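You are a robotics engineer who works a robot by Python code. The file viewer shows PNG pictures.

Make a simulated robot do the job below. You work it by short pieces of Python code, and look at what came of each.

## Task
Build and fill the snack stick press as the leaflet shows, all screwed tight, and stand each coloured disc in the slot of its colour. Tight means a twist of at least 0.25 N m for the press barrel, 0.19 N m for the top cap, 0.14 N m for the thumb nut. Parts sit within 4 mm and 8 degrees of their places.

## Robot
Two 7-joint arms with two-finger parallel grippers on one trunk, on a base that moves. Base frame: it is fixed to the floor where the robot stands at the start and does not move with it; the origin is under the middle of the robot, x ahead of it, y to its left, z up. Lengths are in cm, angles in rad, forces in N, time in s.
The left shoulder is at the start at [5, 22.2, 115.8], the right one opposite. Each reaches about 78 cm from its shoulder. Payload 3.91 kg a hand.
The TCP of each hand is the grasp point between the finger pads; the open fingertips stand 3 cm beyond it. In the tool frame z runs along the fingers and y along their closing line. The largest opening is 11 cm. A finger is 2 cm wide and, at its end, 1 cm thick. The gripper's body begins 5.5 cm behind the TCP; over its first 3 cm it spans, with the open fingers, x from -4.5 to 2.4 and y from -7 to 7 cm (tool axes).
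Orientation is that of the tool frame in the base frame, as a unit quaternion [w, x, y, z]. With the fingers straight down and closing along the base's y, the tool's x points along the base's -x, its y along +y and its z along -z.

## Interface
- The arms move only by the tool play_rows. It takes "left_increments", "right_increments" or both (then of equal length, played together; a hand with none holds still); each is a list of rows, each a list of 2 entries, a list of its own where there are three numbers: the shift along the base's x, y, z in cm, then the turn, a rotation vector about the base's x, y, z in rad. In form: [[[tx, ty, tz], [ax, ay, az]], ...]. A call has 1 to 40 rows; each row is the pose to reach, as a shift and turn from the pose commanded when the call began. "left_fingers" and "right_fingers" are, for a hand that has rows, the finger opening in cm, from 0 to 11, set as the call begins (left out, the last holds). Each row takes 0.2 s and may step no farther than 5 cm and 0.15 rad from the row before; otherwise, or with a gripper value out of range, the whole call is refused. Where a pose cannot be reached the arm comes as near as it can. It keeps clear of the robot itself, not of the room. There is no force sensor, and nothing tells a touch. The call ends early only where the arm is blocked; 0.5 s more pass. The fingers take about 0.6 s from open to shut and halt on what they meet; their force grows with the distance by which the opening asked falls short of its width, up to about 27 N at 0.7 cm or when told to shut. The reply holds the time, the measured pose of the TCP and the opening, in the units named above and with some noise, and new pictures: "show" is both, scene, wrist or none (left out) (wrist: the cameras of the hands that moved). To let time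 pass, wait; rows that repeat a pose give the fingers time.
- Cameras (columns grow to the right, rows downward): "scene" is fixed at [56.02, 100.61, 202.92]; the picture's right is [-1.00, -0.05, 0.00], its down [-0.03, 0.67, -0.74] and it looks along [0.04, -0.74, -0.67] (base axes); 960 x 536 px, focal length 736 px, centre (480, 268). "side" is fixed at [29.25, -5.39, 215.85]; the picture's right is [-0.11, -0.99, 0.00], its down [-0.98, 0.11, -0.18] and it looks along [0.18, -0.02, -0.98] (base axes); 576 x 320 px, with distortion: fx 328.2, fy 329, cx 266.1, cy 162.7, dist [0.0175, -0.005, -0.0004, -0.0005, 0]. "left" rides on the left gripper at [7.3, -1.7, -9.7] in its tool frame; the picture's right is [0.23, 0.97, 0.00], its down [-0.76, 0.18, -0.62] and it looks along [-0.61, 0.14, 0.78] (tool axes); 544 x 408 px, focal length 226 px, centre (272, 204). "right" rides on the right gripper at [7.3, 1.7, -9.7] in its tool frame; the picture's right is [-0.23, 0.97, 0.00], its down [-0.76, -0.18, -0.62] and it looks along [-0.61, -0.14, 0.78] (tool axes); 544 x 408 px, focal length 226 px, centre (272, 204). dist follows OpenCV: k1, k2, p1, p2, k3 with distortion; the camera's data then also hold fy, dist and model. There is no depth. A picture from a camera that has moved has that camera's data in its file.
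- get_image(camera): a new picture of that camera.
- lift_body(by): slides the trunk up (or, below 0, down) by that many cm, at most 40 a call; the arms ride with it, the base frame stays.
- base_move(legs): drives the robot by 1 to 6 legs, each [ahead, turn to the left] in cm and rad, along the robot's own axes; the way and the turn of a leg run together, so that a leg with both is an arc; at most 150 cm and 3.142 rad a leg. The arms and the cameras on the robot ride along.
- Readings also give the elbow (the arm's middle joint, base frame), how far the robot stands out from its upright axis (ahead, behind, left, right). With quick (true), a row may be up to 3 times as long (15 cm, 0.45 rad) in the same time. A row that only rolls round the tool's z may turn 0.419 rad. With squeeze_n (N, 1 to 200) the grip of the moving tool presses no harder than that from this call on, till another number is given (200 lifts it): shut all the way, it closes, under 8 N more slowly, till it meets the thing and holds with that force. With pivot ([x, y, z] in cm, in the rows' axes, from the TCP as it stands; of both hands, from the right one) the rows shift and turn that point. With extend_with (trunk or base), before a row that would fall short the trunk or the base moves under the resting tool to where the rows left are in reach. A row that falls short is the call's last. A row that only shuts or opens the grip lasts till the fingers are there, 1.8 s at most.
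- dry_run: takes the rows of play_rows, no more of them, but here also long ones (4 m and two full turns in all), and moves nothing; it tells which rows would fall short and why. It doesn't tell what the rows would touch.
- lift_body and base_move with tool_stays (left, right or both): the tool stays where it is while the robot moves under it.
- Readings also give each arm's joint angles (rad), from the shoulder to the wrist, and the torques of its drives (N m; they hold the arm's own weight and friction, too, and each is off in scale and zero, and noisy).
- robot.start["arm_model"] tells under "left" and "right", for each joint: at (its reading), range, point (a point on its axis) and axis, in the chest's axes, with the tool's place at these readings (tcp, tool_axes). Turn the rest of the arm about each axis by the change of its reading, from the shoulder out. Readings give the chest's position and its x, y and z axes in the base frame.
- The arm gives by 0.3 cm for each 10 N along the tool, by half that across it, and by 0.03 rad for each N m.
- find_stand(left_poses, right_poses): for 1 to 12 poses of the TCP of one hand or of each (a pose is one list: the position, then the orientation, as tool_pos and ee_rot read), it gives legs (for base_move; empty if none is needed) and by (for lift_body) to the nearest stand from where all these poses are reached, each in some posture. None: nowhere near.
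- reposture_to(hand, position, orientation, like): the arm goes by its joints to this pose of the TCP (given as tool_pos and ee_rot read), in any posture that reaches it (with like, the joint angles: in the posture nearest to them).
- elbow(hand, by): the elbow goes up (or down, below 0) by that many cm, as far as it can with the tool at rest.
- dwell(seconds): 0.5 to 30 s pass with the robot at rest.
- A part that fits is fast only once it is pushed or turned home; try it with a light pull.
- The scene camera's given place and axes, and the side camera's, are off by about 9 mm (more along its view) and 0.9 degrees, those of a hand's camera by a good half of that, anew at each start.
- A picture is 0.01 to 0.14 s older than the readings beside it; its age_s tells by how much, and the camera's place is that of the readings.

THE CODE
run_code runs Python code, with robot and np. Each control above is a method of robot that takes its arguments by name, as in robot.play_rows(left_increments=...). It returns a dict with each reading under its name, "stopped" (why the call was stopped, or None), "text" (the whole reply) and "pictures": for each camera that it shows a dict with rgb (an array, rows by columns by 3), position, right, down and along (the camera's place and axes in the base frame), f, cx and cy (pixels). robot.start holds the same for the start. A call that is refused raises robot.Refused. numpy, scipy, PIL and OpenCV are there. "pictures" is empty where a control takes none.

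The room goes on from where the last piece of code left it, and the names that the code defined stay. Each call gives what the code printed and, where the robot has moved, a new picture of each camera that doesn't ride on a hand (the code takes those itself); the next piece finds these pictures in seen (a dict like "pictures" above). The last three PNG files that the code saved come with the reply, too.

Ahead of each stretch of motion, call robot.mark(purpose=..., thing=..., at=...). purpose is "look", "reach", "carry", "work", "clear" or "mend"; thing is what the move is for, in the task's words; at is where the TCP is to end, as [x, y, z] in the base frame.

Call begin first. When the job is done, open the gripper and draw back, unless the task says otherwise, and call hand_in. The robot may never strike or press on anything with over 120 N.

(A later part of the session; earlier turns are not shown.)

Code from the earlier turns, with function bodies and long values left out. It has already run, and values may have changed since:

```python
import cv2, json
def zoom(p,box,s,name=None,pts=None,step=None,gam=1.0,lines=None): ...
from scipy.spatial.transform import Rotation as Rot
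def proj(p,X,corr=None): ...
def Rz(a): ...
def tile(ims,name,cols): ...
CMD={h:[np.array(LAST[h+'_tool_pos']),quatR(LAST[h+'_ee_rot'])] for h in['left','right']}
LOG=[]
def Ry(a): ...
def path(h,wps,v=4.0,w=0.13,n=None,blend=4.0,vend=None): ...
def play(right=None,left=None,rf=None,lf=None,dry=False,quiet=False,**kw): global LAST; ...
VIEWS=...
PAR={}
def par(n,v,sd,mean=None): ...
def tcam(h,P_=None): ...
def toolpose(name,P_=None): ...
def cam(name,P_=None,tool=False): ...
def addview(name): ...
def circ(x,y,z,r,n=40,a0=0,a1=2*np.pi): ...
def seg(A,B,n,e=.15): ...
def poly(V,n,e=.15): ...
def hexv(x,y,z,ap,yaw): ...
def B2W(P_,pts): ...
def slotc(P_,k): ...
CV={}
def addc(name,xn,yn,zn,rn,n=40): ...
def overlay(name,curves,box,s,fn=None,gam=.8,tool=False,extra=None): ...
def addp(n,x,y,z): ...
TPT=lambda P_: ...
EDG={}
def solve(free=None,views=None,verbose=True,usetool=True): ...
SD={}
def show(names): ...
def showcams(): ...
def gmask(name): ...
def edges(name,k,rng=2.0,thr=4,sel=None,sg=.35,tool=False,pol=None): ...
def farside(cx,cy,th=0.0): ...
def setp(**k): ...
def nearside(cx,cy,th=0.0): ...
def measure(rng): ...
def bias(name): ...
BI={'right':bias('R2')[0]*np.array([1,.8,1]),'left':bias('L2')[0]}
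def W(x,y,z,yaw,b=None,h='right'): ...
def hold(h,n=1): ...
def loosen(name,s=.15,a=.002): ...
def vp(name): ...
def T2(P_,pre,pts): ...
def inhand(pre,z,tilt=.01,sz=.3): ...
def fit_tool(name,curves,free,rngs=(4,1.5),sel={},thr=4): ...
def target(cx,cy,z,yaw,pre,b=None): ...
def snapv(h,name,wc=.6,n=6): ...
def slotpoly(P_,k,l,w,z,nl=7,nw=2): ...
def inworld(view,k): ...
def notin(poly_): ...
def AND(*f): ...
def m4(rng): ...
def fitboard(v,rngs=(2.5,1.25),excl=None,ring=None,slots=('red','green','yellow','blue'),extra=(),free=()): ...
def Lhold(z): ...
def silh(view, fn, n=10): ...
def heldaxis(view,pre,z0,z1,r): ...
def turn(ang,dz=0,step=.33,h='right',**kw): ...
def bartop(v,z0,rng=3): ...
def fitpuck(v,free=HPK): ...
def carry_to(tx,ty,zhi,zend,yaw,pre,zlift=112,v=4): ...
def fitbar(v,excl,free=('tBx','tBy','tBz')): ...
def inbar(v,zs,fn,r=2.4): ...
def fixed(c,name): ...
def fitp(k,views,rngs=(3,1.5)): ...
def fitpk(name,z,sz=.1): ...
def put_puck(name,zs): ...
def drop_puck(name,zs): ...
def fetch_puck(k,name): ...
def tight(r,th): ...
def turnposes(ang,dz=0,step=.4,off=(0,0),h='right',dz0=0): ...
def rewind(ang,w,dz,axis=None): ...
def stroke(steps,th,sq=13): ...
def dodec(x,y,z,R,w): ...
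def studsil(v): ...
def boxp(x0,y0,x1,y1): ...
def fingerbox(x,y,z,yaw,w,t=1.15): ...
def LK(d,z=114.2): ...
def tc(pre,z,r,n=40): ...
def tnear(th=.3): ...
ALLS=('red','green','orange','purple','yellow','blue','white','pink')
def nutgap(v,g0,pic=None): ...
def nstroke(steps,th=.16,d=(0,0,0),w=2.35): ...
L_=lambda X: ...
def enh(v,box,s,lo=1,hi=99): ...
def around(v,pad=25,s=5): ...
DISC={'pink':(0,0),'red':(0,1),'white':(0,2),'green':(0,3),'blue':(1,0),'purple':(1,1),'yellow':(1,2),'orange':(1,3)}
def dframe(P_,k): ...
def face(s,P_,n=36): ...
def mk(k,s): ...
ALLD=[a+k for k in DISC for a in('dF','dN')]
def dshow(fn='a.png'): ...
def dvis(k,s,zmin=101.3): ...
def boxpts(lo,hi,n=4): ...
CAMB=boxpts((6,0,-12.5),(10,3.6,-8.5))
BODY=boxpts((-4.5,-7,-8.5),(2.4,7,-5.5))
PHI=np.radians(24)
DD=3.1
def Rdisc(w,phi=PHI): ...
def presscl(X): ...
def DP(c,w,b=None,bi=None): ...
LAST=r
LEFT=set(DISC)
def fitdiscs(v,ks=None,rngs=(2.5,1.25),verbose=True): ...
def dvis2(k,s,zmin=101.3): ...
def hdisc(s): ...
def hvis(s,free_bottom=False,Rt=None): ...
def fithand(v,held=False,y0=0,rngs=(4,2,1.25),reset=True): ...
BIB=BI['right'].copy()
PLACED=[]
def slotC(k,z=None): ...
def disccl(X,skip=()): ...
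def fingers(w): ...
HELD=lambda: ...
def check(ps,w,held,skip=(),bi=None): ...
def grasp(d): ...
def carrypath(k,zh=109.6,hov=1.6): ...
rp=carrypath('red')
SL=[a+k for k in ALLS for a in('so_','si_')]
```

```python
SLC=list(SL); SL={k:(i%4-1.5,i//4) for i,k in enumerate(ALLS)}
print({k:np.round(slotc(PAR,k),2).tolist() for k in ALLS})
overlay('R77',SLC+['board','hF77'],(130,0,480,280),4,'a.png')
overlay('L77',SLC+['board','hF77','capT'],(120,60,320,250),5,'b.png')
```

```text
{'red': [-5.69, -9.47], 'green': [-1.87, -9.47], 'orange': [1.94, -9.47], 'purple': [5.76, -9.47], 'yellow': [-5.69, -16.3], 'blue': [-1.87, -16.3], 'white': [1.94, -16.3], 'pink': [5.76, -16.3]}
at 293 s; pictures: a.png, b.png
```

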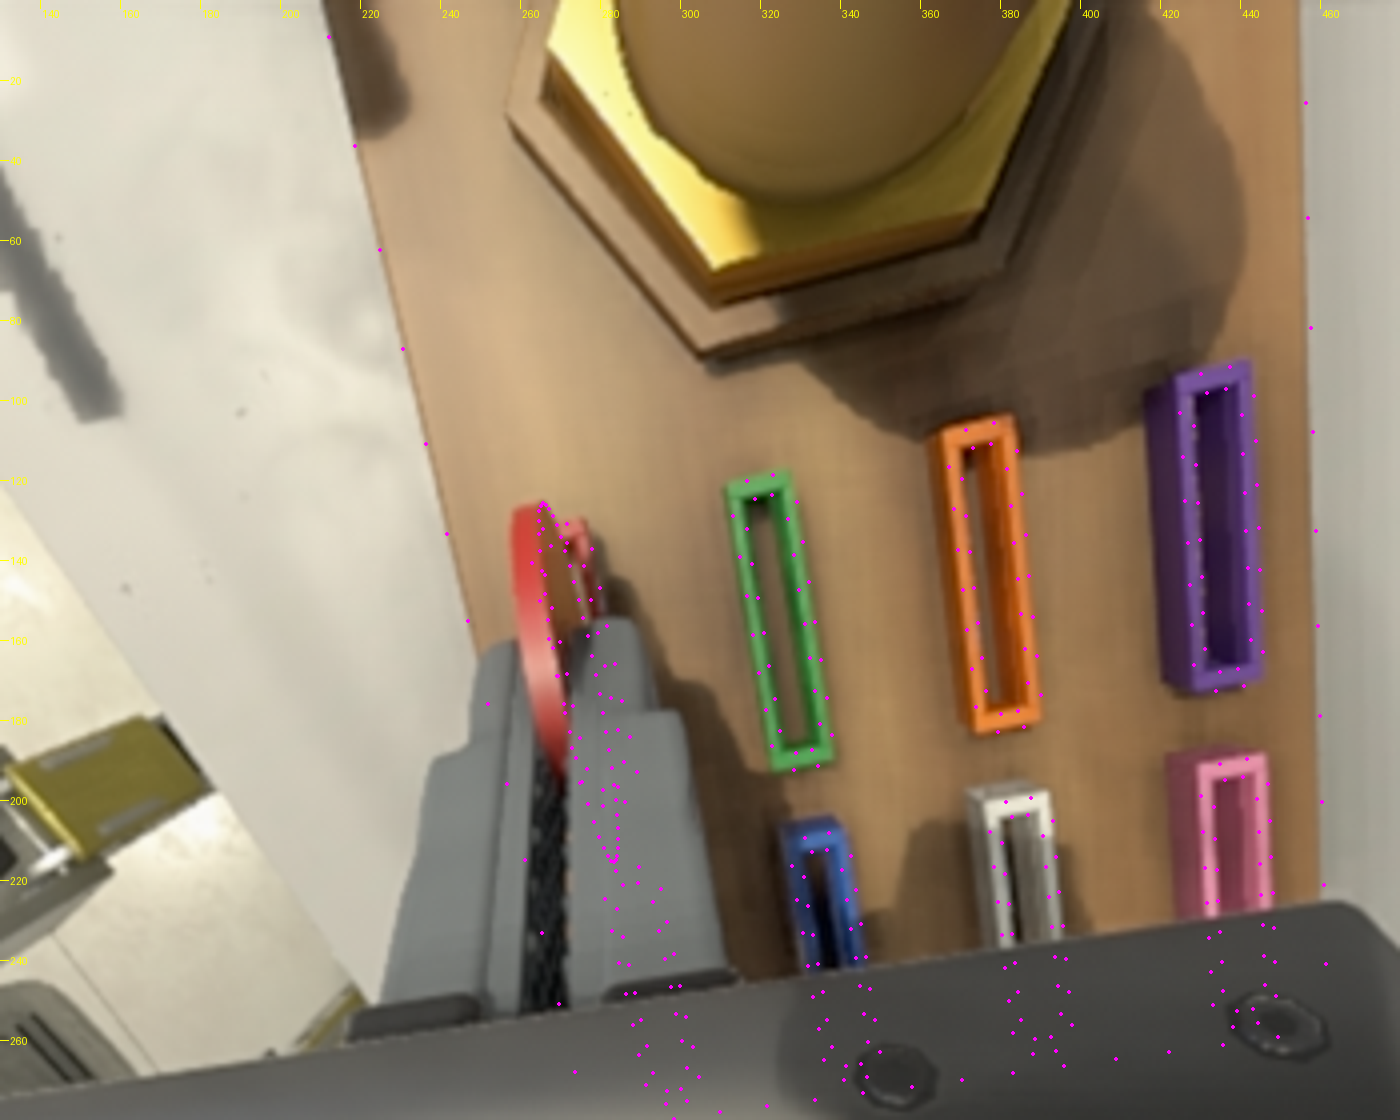

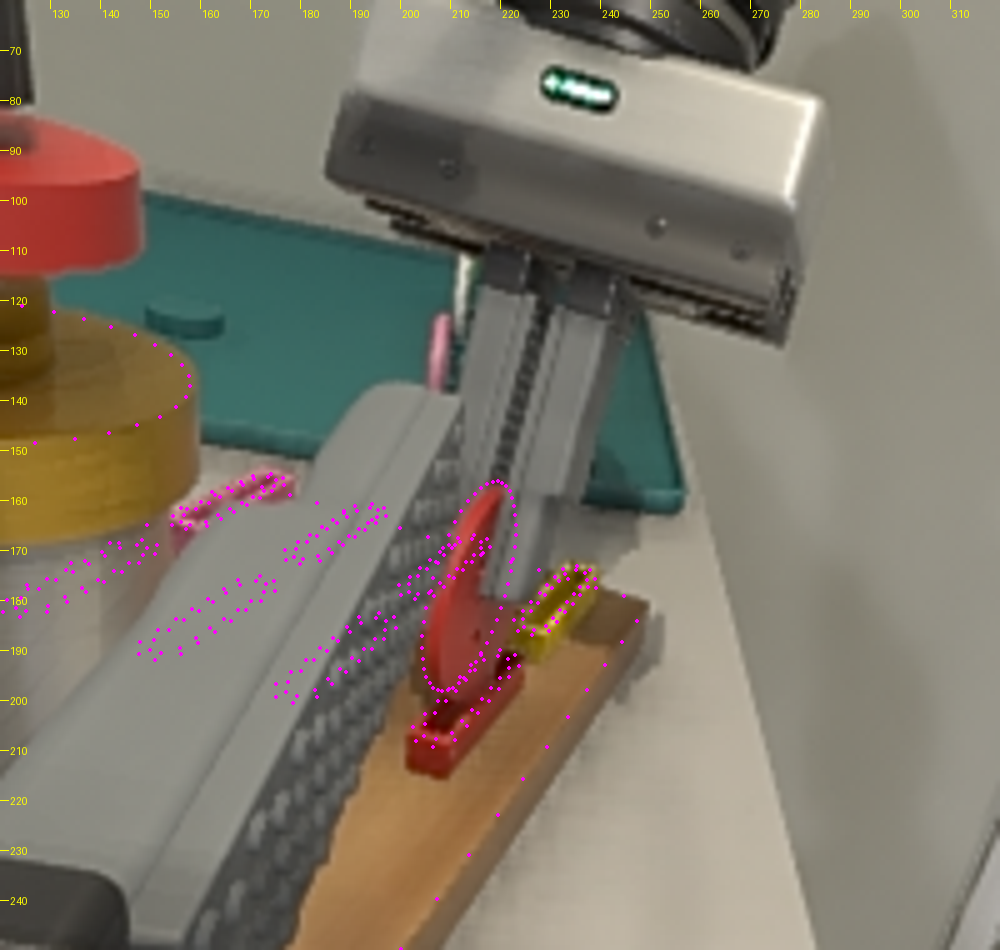

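```python
def occl(v,held=True):
    c=cam(v); H_,W_=VIEWS[v]['rgb'].shape[:2]; m=np.zeros((H_,W_),np.uint8); hulls=[]
    if held:
        t,Rt=toolpose(v); hulls.append(np.r_[CV['hF'](PAR)[:,0],CV['hN'](PAR)[:,0]]@Rt.T+t)
    for k in PLACED: hulls.append(np.r_[face(2,PAR)[:,0],face(-2,PAR)[:,0]]@Rz(PAR['byaw']).T+slotC(k))
    for z0,z1,R_ in[(101.3,110.4,3.0),(110.4,112.1,3.55)]:
        X=np.r_[circ(45.87,24.48,z0,R_)[:,0],circ(45.87,24.48,z1,R_)[:,0]]
        if ((X-c['position'])@c['along']).min()>1: hulls.append(X)
    for X in hulls:
        if ((X-c['position'])@c['along']).min()>1: cv2.fillConvexPoly(m,cv2.convexHull(np.round(np.clip(proj(c,X),-3000,3000)).astype(np.int32)),1)
    m=cv2.dilate(m,np.ones((7,7),np.uint8))
    def f(i,X_,c_):
        u=proj(c_,X_); x,y=int(u[0]),int(u[1])
        return 0<=x<W_ and 0<=y<H_ and not m[y,x]
    return f
def fitslots(v,held=True,rngs=(2.5,1.5,1.0)):
    for rng in rngs:
        ex=occl(v,held)
        edges(v,'board',rng=rng,thr=8,sg=.7,sel=ex)
        for k in ALLS:
            edges(v,'so_'+k,rng=min(rng,1.5),thr=6,sel=ex); edges(v,'si_'+k,rng=min(rng,1.25),thr=6,sel=ex)
        solve(free=vp(v),views=[v],verbose=False)
    n=sum(len(e[0]) for e in EDG[v].values()); c=cam(v)
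    res=np.concatenate([((proj(c,CV[k](PAR)[i,0])-uv)*nr).sum(1) for k,(i,uv,nr,sg) in EDG[v].items()])
    b=bias(v); print(v,'n',n,'rms px %.2f'%np.sqrt(np.mean(res**2)),'bias',np.round(b[0],3),'mrad',np.round(b[1]*1000,1),'sd',np.round([SD[n_] for n_ in vp(v)[:3]],3)); return b
def discoff(v,k):
    t,Rt=toolpose(v); c=t+Rt@np.array([PAR['Dx'],PAR['Dy'],PAR['Dz']]); Rb=Rz(PAR['byaw'])
    o=(c-slotC(k))@Rb; n=Rt[:,1]@Rb
    print('offset in board axes',np.round(o,3),'normal',np.round(n,4)); return o,n
fitslots('R77'); o,n=discoff('R77','red')
overlay('R77',SLC+['board'],(240,90,470,250),6,'a.png')
```

```text
R77 n 156 rms px 0.26 bias [0.21 0.04 0.03] mrad [ 5.1  1.  -5.1] sd [0.01 0.02 0.03]
offset in board axes [ 0.05 -0.06  1.55] normal [ 1.   -0.01 -0.  ]
at 293 s; pictures: a.png
```

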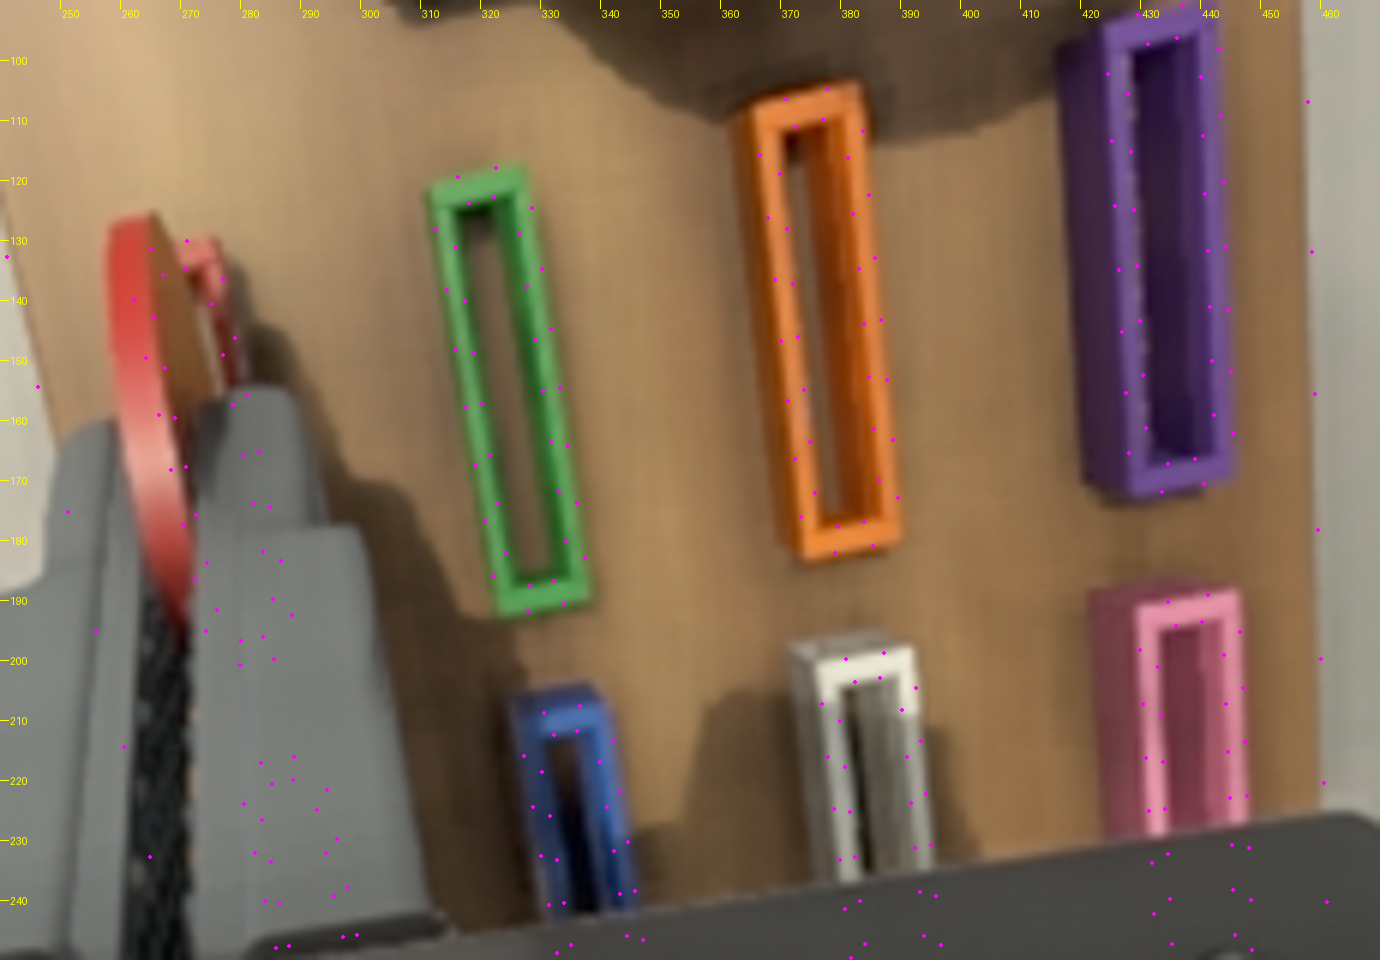

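```python
def lower(o,over=.04):
    p0,R0=CMD['right']; p0=p0.copy(); d=-Rz(PAR['byaw'])@np.array([o[0],o[1],0]); h=o[2]+over
    t0=LAST['right_joint torques']
    r=play(right=[(p0+d+[0,0,-z],R0) for z in(.2,.35*h+.2,.75*h+.1,h)])
    print('dtau',np.round(np.array(r['right_joint torques'])-t0,2)); return r
r=lower(o)
snapv('right','R78',n=6); snapv('left','L78',n=6); loosen('R78',.15,.003); fitslots('R78'); discoff('R78','red')
tile([zoom(VIEWS['R78'],(230,100,350,220),6),zoom(VIEWS['L78'],(180,140,260,225),8)],'a.png',2)
```

```text
r t294.0 n 4 cmd [ 36.9   16.18 106.72] yaw -1.893 err [0.26 0.05 0.29] mrad [ 5. -4. -4.] w 0.32
   q [2.033, 0.489, -1.979, 2.091, -1.482, 0.833, 0.449] tau [8.98, -0.12, 3.92, -1.26, -0.14, -0.27, -0.01] elb [33.17, -18.49, 133.39] chestz 122.05
dtau [-2.2  -0.28 -1.45  0.47  0.04  0.16  0.02]
R78 n 148 rms px 0.26 bias [0.12 0.03 0.29] mrad [ 6.4 -3.2 -3.8] sd [0.01 0.01 0.02]
offset in board axes [-0.06 -0.03  0.23] normal [ 1. -0.  0.]
at 294 s; pictures: scene, side, a.png
```

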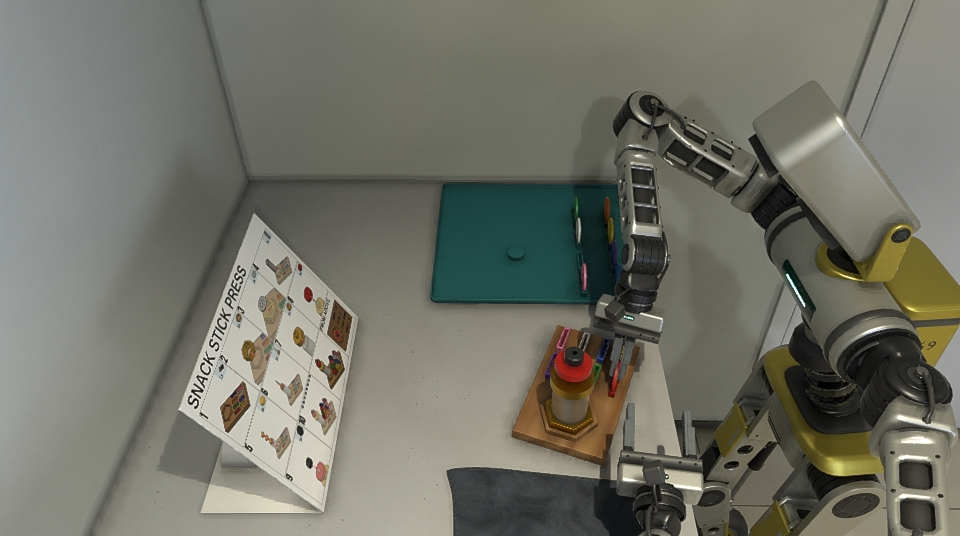

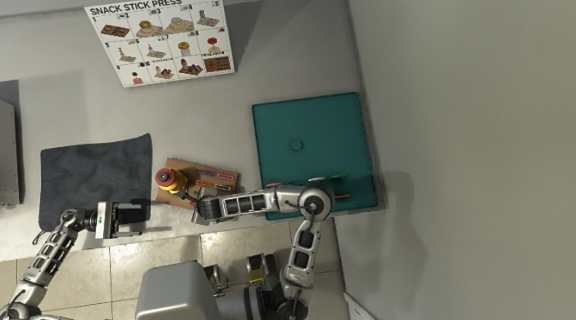

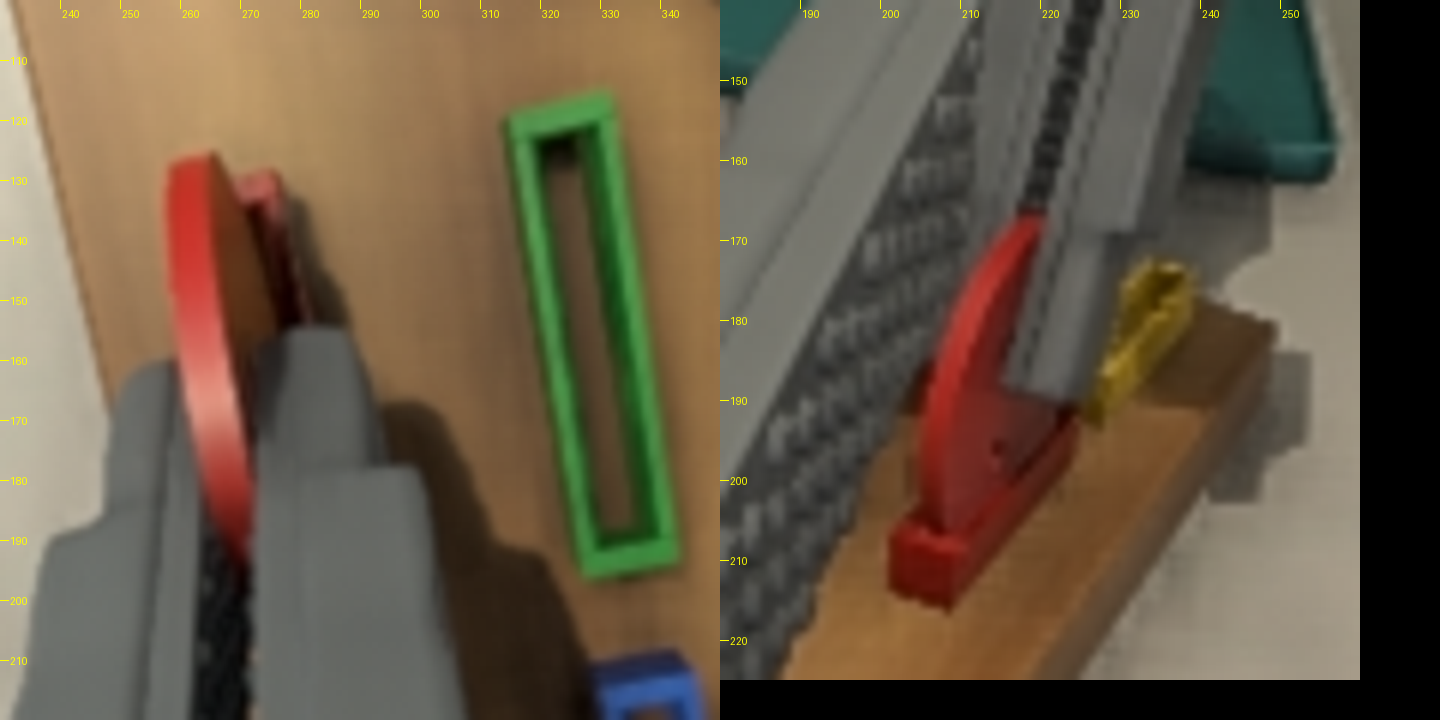

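```python
robot.mark(purpose="clear",thing="red disc",at=[37,16,112])
p0,R0=CMD['right']; r=play(right=[(p0+[0,0,.22],R0)],rf=2.0); PLACED.append('red')
for k in DISC:
    for a,sd in(('x',.15),('y',.2),('z',.2),('l',.05),('w',.02)): par(f'p{a}_{k}',0,sd)
def pframe(P_,k):
    Rb=Rz(P_['byaw']); c=B2W(P_,[*slotc(P_,k),P_['zb']+P_['dr']])+Rb@np.array([P_['px_'+k],P_['py_'+k],P_['pz_'+k]])
    return c,Rb@Rz(P_['pw_'+k])@Ry(P_['pl_'+k])
def mkp(k,s):
    def f(P_):
        c,R=pframe(P_,k); return face(s,P_,48)@R.T+c
    return f
for k in DISC: CV['pF'+k]=mkp(k,1); CV['pN'+k]=mkp(k,-1)
def pvis(k,s,zmin=103.0):
    def f(i,X_,c):
        cc,R=pframe(PAR,k); n=R[:,0]*s; rad=X_-cc-n*PAR['dt']/2; rad/=np.linalg.norm(rad); d=c['position']-X_; d/=np.linalg.norm(d)
        if X_[2]<zmin: return False
        fv=n@d; rv=rad@d
        return (fv>.06 and rv<0) or (fv<0 and rv>0.1) or (fv>0 and rv>.3)
    return f
def fitplaced(v,k,rngs=(3.5,2,1.25)):
    keep=EDG.pop(v,{}); fr=[f'p{a}_{k}' for a in 'xyzlw']
    for rng in rngs:
        EDG[v]={}
        for a,s in(('pF',1),('pN',-1)): edges(v,a+k,rng=rng,thr=4,sel=pvis(k,s))
        solve(free=fr,views=[v],verbose=rng==rngs[-1])
    show(fr); keep.update(EDG[v]); EDG[v]=keep
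snapv('right','R79',n=6); loosen('R79',.15,.003); fitslots('R79',held=False); fitplaced('R79','red')
overlay('R79',['pFred','pNred','so_red','si_red'],(225,105,335,240),7,'a.png')
```

```text
r t294.8 n 1 cmd [ 36.9   16.18 106.94] yaw -1.893 err [0.23 0.08 0.05] mrad [-1. -5. -7.] w 2.02
   q [2.037, 0.483, -1.977, 2.089, -1.478, 0.841, 0.45] tau [11.64, 0.95, 5.43, -1.88, -0.24, -0.39, -0.05] elb [33.53, -18.48, 133.46] chestz 122.03
R79 n 134 rms px 0.26 bias [0.09 0.06 0.05] mrad [-1.8 -3.2 -3.3] sd [0.01 0.02 0.03]
R79/pFred:0.3 R79/pNred:0.5
px_red=-0.057±0.008, py_red=-0.107±0.012, pz_red=0.068±0.054, pl_red=-0.001±0.003, pw_red=-0.002±0.002
at 295 s; pictures: scene, side, a.png
```

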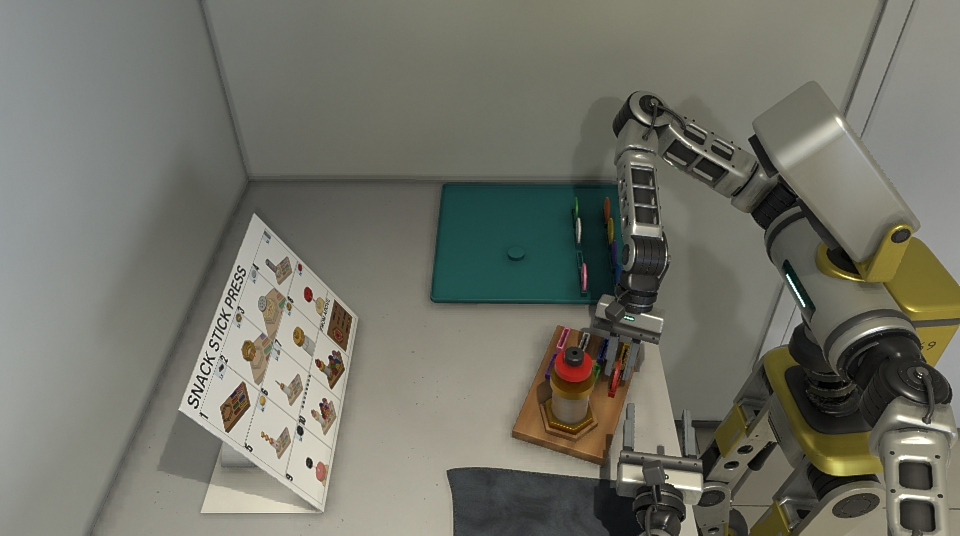

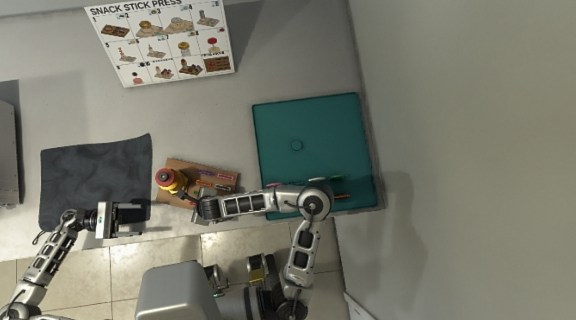

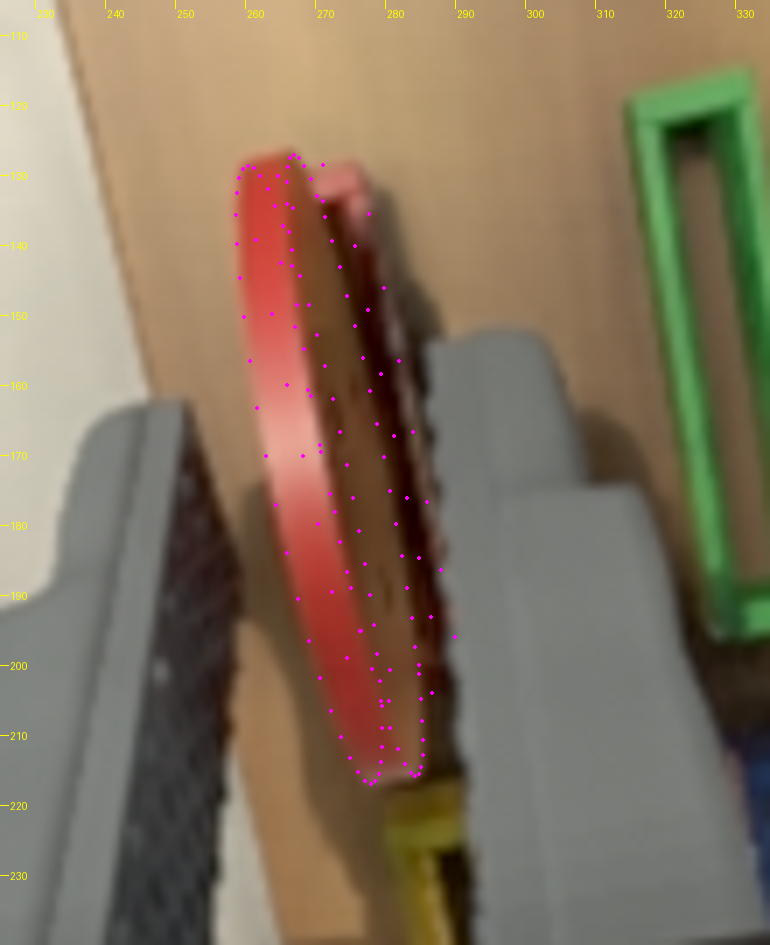

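```python
BIB=np.array([.14,.05,.04]); BIT=np.array([.18,.10,.07]); VN=[80]
def vn():
    VN[0]+=1; return 'R%d'%VN[0]
def reachpath(k,zh=109.3):
    p0,R0=CMD['right']; c=dframe(PAR,k)[0]; w=PAR['dgw']; z0=(p0+BIB+DD*R0[:,2])[2]
    return path('right',[(p0+[0,0,zh-z0],R0,2.6),DP(np.r_[c[:2],zh-.6],w,2.8,BIT),DP(c,w,None,BIT)],v=3.8)
def reach(k):
    rp=reachpath(k); cl=check(rp,2.0,False); t=play(right=rp,dry=True)
    assert cl>.35 and t.startswith('every row'),(cl,t)
    robot.mark(purpose="reach",thing=k+" disc",at=list(map(float,rp[-1][0])))
    BI['right']=BIT.copy(); r=play(right=rp); assert not r['stopped']
    v=vn(); snapv('right',v,n=6); loosen(v,.1,.003)
    fithand(v); fitdiscs(v,rngs=(4,2.5,1.25),verbose=False)
    t,Rt=toolpose(v); dw=Rt.T@(dframe(PAR,k)[0]-t); print('world fit gives',np.round(dw,2))
    tile([overlay(v,['hF','hN'],(220,110,320,240),5,tool=True),zoom(VIEWS[v],(100,0,420,270),2.4)],'a.png',2)
    return v,dw
v,dw=reach('green')
```

```text
rows 18 clear: discs 0.74 press 4.01 ymin -41.0
r t298.8 n 18 cmd [ 41.94 -33.36 105.19] yaw -1.547 err [ 0.13  0.07 -0.08] mrad [ 1.  0. -5.] w 2.02
   q [1.878, 1.548, -1.88, 1.403, -1.145, 1.59, -1.604] tau [6.42, -3.39, 5.9, -0.15, 0.25, -0.07, 0.01] elb [13.6, -38.39, 122.48] chestz 122.2
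n 50 rms 0.56
Dx=-0.032±0.027, Dy=0.077±0.009, Dz=3.034±0.049, Da=0.001±0.003, Dw=-0.011±0.002
R81 bias [0.11 0.13 0.  ] mrad [-0.5  2.8 -8.1]
world fit gives [0.   0.07 3.02]
at 299 s; pictures: scene, side, a.png
```

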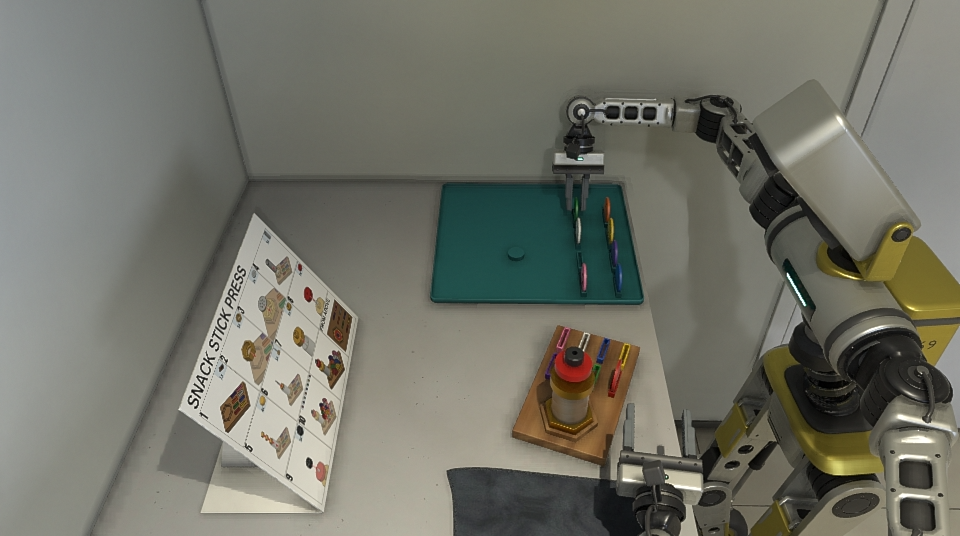

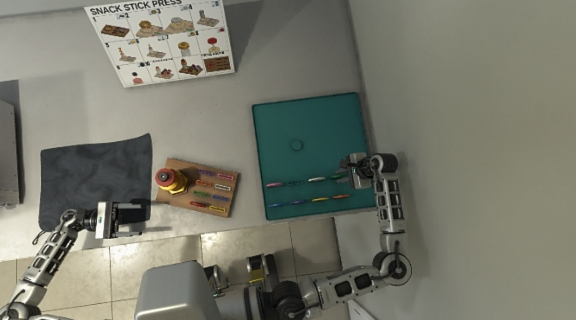

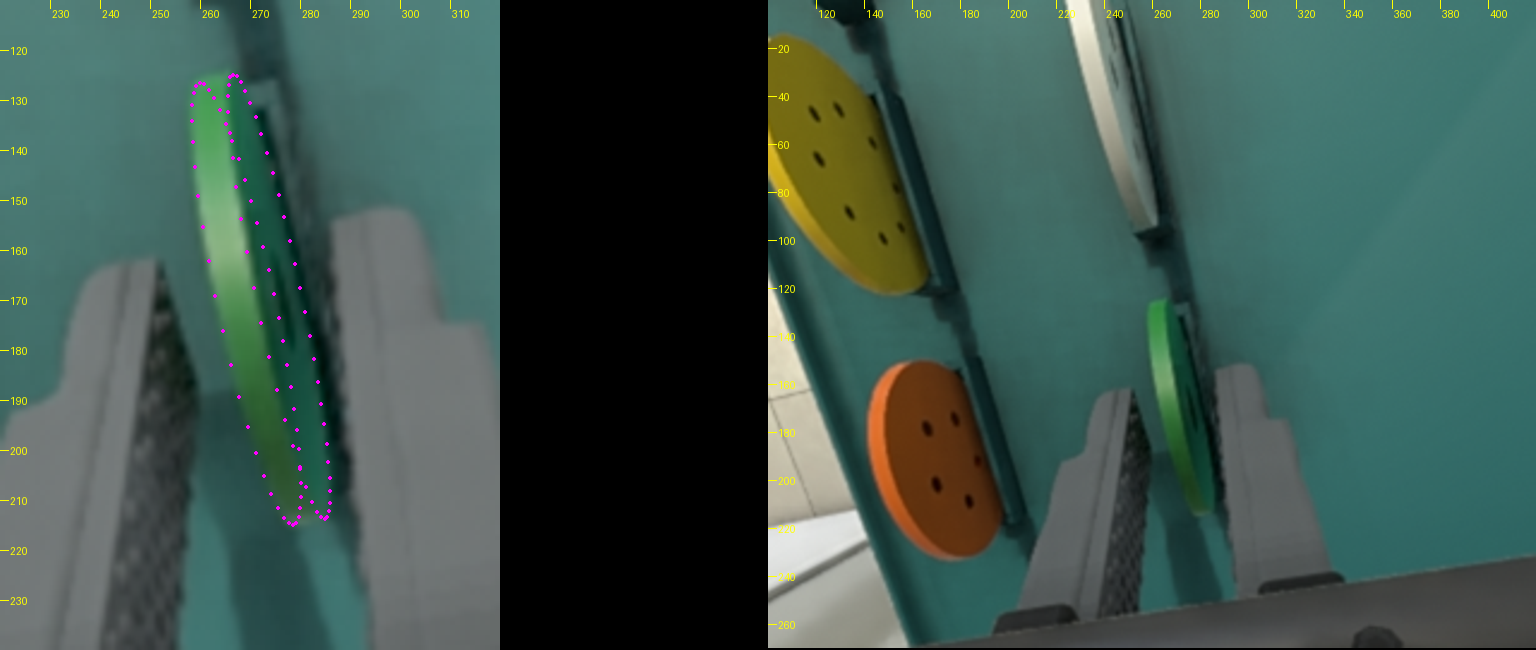

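```python
def takeover(k,dw,zh=109.6):
    dy=(PAR['Dy']+dw[1])/2; Dx=(PAR['Dx']+dw[0])/2; Dz=.3*PAR['Dz']+.7*dw[2]
    r=grasp([0,dy,0]); assert .2<r['right_gripper_width']<.5
    PAR.update(Dx=Dx,Dy=0,Dz=Dz,Da=0,Dw=0)
    rp=carrypath(k,zh); cl=check(rp,.4,True,skip=[k]); t=play(right=rp,dry=True)
    assert cl>.7 and t.startswith('every row'),(cl,t)
    robot.mark(purpose="carry",thing=k+" disc",at=list(map(float,DP(slotC(k),PAR['byaw'],None,BIB)[0])))
    BI['right']=BIB.copy(); r=play(right=rp); LEFT.discard(k); assert not r['stopped'] and .2<r['right_gripper_width']<.5
    v=vn(); snapv('right',v,n=6); loosen(v,.15,.003); fitslots(v); o,n=discoff(v,k)
    CV['hFw']=inworld(v,'hF'); CV['hNw']=inworld(v,'hN')
    overlay(v,SLC+['board','hNw'],(130,60,440,260),4.5,'a.png')
    return o
o=takeover('green',dw)
```

```text
r t299.4 n 1 cmd [ 42.02 -33.35 105.19] yaw -1.547 err [ 0.03 -0.02  0.01] mrad [-2.  1. -9.] w 0.31
   q [1.88, 1.545, -1.878, 1.398, -1.145, 1.592, -1.604] tau [5.87, -4.3, 5.8, -0.03, 0.33, -0.04, 0.0] elb [13.62, -38.46, 122.43] chestz 122.2
rows 18 clear: discs 1.52 press 2.34 ymin -41.0
r t303.5 n 18 cmd [ 40.57  14.91 108.48] yaw -1.893 err [ 0.14  0.15 -0.06] mrad [ 1.  1. -4.] w 0.31
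   q [1.911, 0.567, -1.829, 1.977, -1.445, 0.99, 0.272] tau [12.15, -0.19, 6.14, -1.55, -0.1, -0.35, -0.02] elb [33.65, -20.39, 130.27] chestz 122.08
R82 n 107 rms px 0.21 bias [ 0.2  -0.01  0.03] mrad [ 2.6  2.2 -2.7] sd [0.02 0.02 0.02]
offset in board axes [ 0.07 -0.04  1.59] normal [ 1. -0. -0.]
at 303 s; pictures: scene, side, a.png
```

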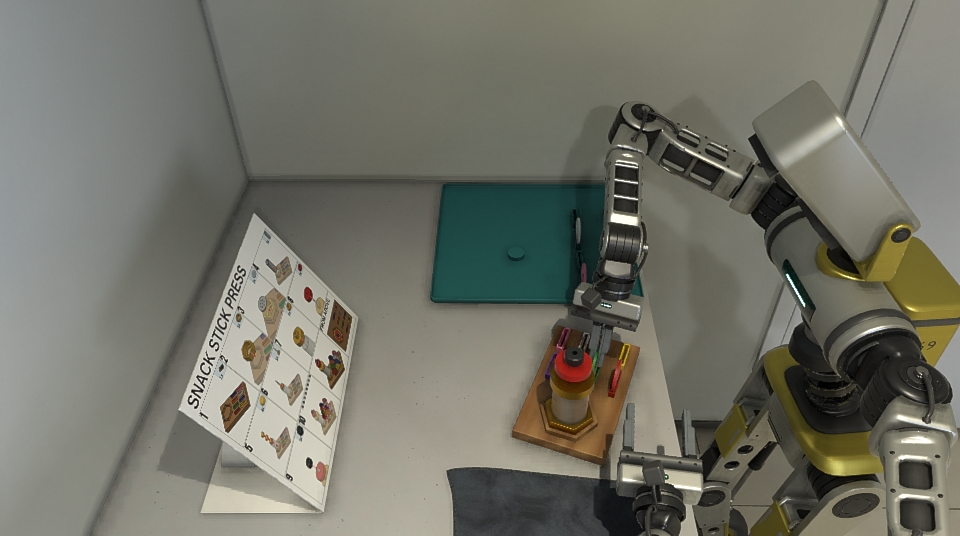

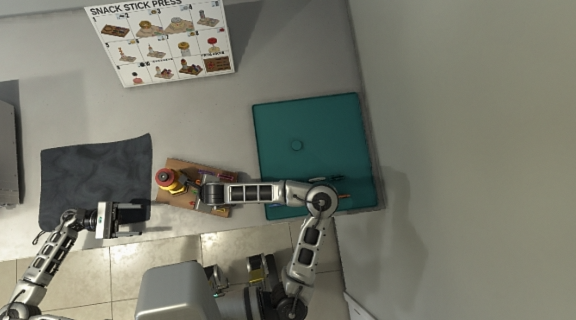

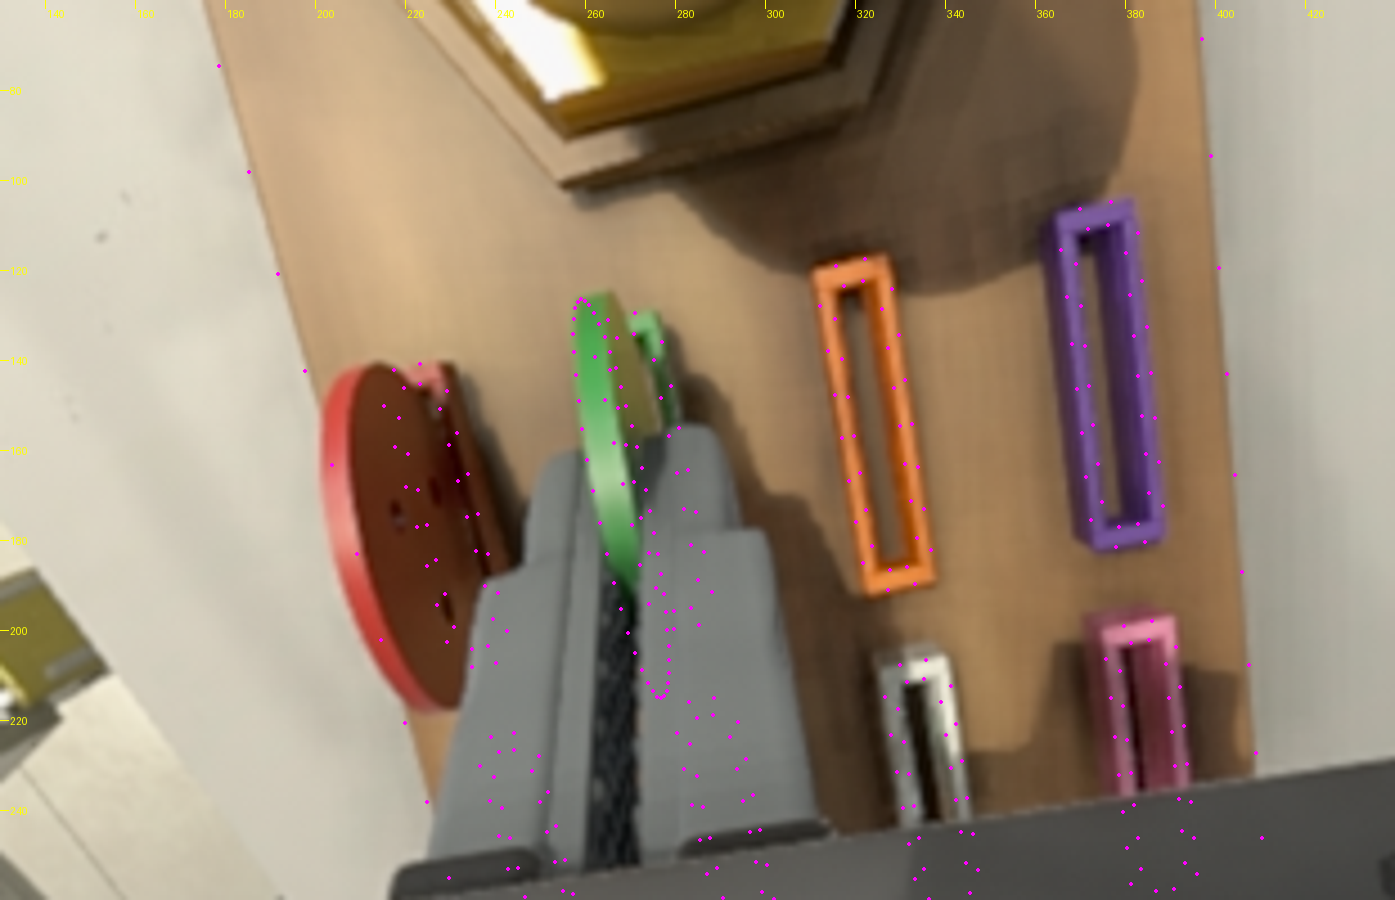

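```python
def setdown(k,o,aim=(.04,-.05,.12)):
    r=lower(o-np.array(aim),0)
    dz=LOG[-1][3][2]
    assert dz<.45,'high contact'
    robot.mark(purpose="clear",thing=k+" disc",at=list(map(float,CMD['right'][0]+[0,0,5])))
    r=play(right=hold('right'),rf=2.0,quiet=True); PLACED.append(k)
    v=vn(); snapv('right',v,n=6); loosen(v,.15,.003); fitslots(v,held=False); fitplaced(v,k)
    overlay(v,['pF'+k,'pN'+k,'so_'+k],(180,100,380,245),5,'b.png')
setdown('green',o)
```

```text
r t304.6 n 4 cmd [ 40.53  14.91 107.01] yaw -1.893 err [ 0.09 -0.02  0.01] mrad [ 1.  1. -4.] w 0.31
   q [1.887, 0.567, -1.848, 1.986, -1.484, 0.967, 0.286] tau [11.54, 0.37, 5.49, -0.84, -0.28, -0.39, 0.02] elb [33.93, -20.16, 129.51] chestz 122.08
dtau [-0.61  0.56 -0.65  0.71 -0.18 -0.04  0.04]
R83 n 92 rms px 0.22 bias [ 0.16 -0.06  0.1 ] mrad [ 3.4  2.3 -3.8] sd [0.01 0.02 0.02]
R83/pFgreen:0.6 R83/pNgreen:0.5
px_green=0.037±0.008, py_green=-0.136±0.012, pz_green=0.107±0.056, pl_green=-0.002±0.003, pw_green=-0.002±0.002
at 305 s; pictures: scene, side, b.png
```

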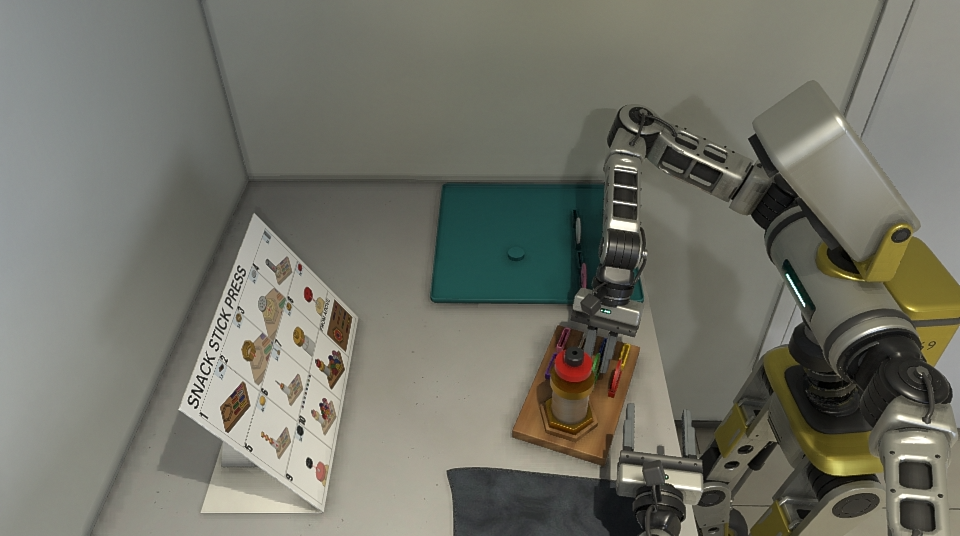

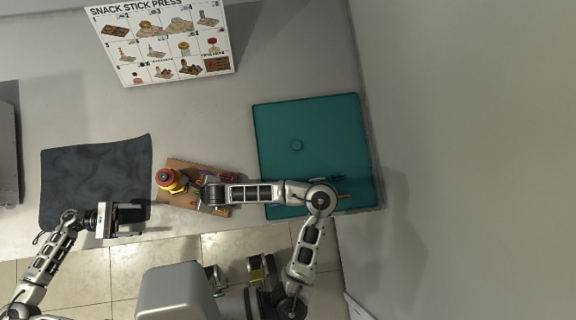

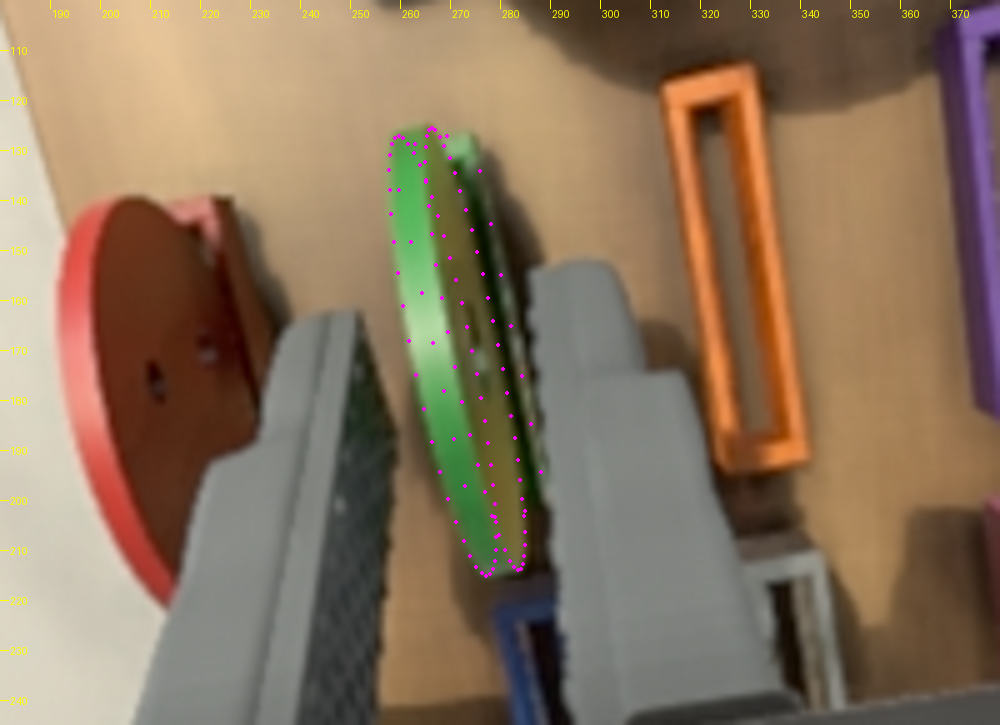

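```python
BIB=np.array([.17,-.01,.05]); BIT=np.array([.12,.10,.03])
v,dw=reach('orange')
```

```text
rows 18 clear: discs 0.67 press 3.74 ymin -41.2
r t309.2 n 18 cmd [ 35.02 -33.54 105.23] yaw -1.547 err [ 0.19  0.15 -0.03] mrad [ 1.  3. -1.] w 2.01
   q [1.983, 1.796, -1.878, 1.653, -1.229, 1.679, -1.557] tau [3.11, -4.54, 6.12, 0.74, 0.26, -0.09, 0.04] elb [6.67, -39.03, 120.05] chestz 122.35
n 49 rms 0.42
Dx=-0.017±0.027, Dy=0.044±0.009, Dz=3.000±0.049, Da=-0.002±0.003, Dw=-0.004±0.002
R84 bias [0.11 0.15 0.07] mrad [ 3.4  5.4 -2.8]
world fit gives [-0.08  0.02  3.12]
at 309 s; pictures: scene, side, a.png
```

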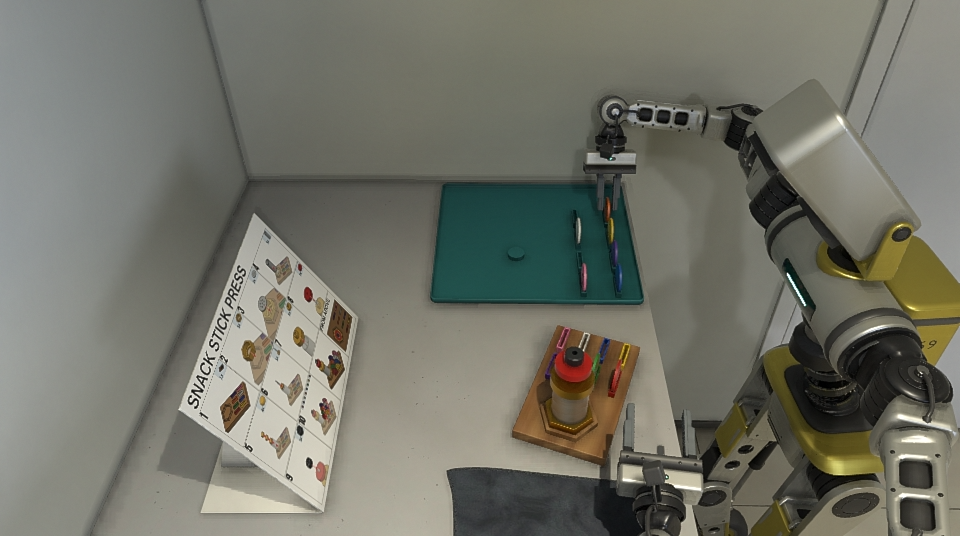

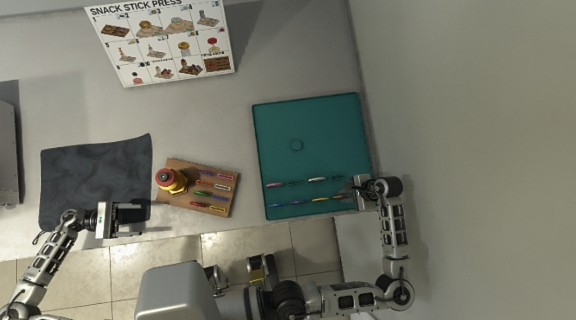

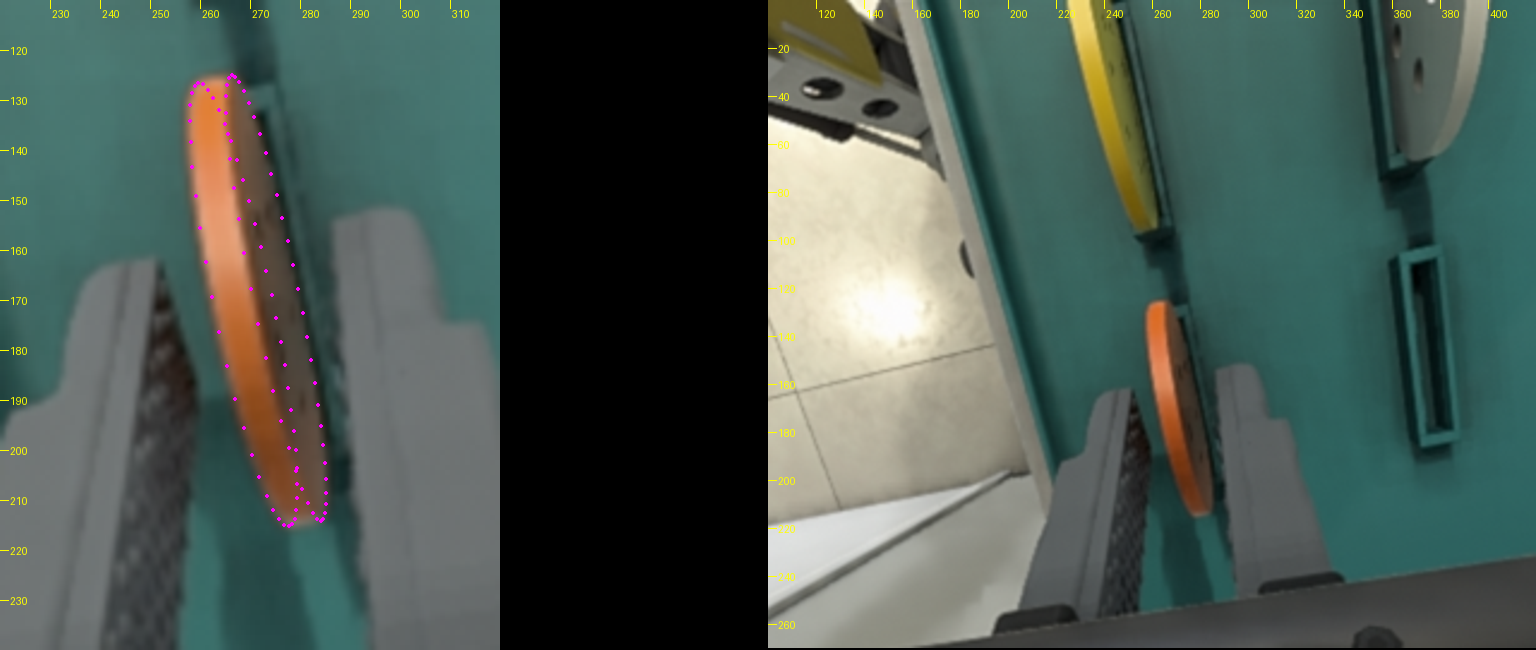

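```python
o=takeover('orange',dw)
if abs(o[0])<.3 and abs(o[1])<.3 and 1.3<o[2]<1.9: setdown('orange',o,aim=(.01,-.01,.11))
```

```text
r t309.8 n 1 cmd [ 35.05 -33.54 105.23] yaw -1.547 err [ 0.21  0.15 -0.04] mrad [ 1. -3. -3.] w 0.3
   q [1.983, 1.798, -1.876, 1.655, -1.23, 1.676, -1.559] tau [2.89, -5.48, 5.93, 0.18, 0.36, 0.01, 0.03] elb [6.67, -39.03, 120.05] chestz 122.35
rows 18 clear: discs 1.82 press 2.31 ymin -41.2
r t313.9 n 18 cmd [ 44.16  13.77 108.53] yaw -1.893 err [ 0.13  0.11 -0.08] mrad [5. 2. 0.] w 0.3
   q [1.892, 0.586, -1.836, 1.862, -1.382, 0.998, 0.115] tau [12.01, 0.21, 5.94, -1.19, -0.2, -0.46, -0.05] elb [33.67, -20.81, 129.79] chestz 122.11
R85 n 64 rms px 0.34 bias [ 0.11 -0.05  0.04] mrad [ 8.5  2.1 -0.4] sd [0.02 0.02 0.02]
offset in board axes [-0.06 -0.03  1.6 ] normal [ 1. -0. -0.]
r t314.9 n 4 cmd [ 44.23  13.77 107.03] yaw -1.893 err [ 0.13 -0.05  0.13] mrad [5. 2. 0.] w 0.3
   q [1.866, 0.585, -1.85, 1.862, -1.412, 0.974, 0.117] tau [12.19, 0.15, 5.86, -0.79, -0.16, -0.4, 0.01] elb [33.76, -20.8, 129.07] chestz 122.11
dtau [ 0.18 -0.06 -0.08  0.4   0.04  0.06  0.06]
R86 n 46 rms px 0.35 bias [ 0.16 -0.06  0.05] mrad [ 6.5  5.3 -6.6] sd [0.02 0.02 0.03]
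R86/pForange:0.5 R86/pNorange:0.5
px_orange=0.085±0.008, py_orange=-0.094±0.013, pz_orange=0.218±0.057, pl_orange=0.005±0.003, pw_orange=0.005±0.002
at 315 s; pictures: scene, side, a.png, b.png
```

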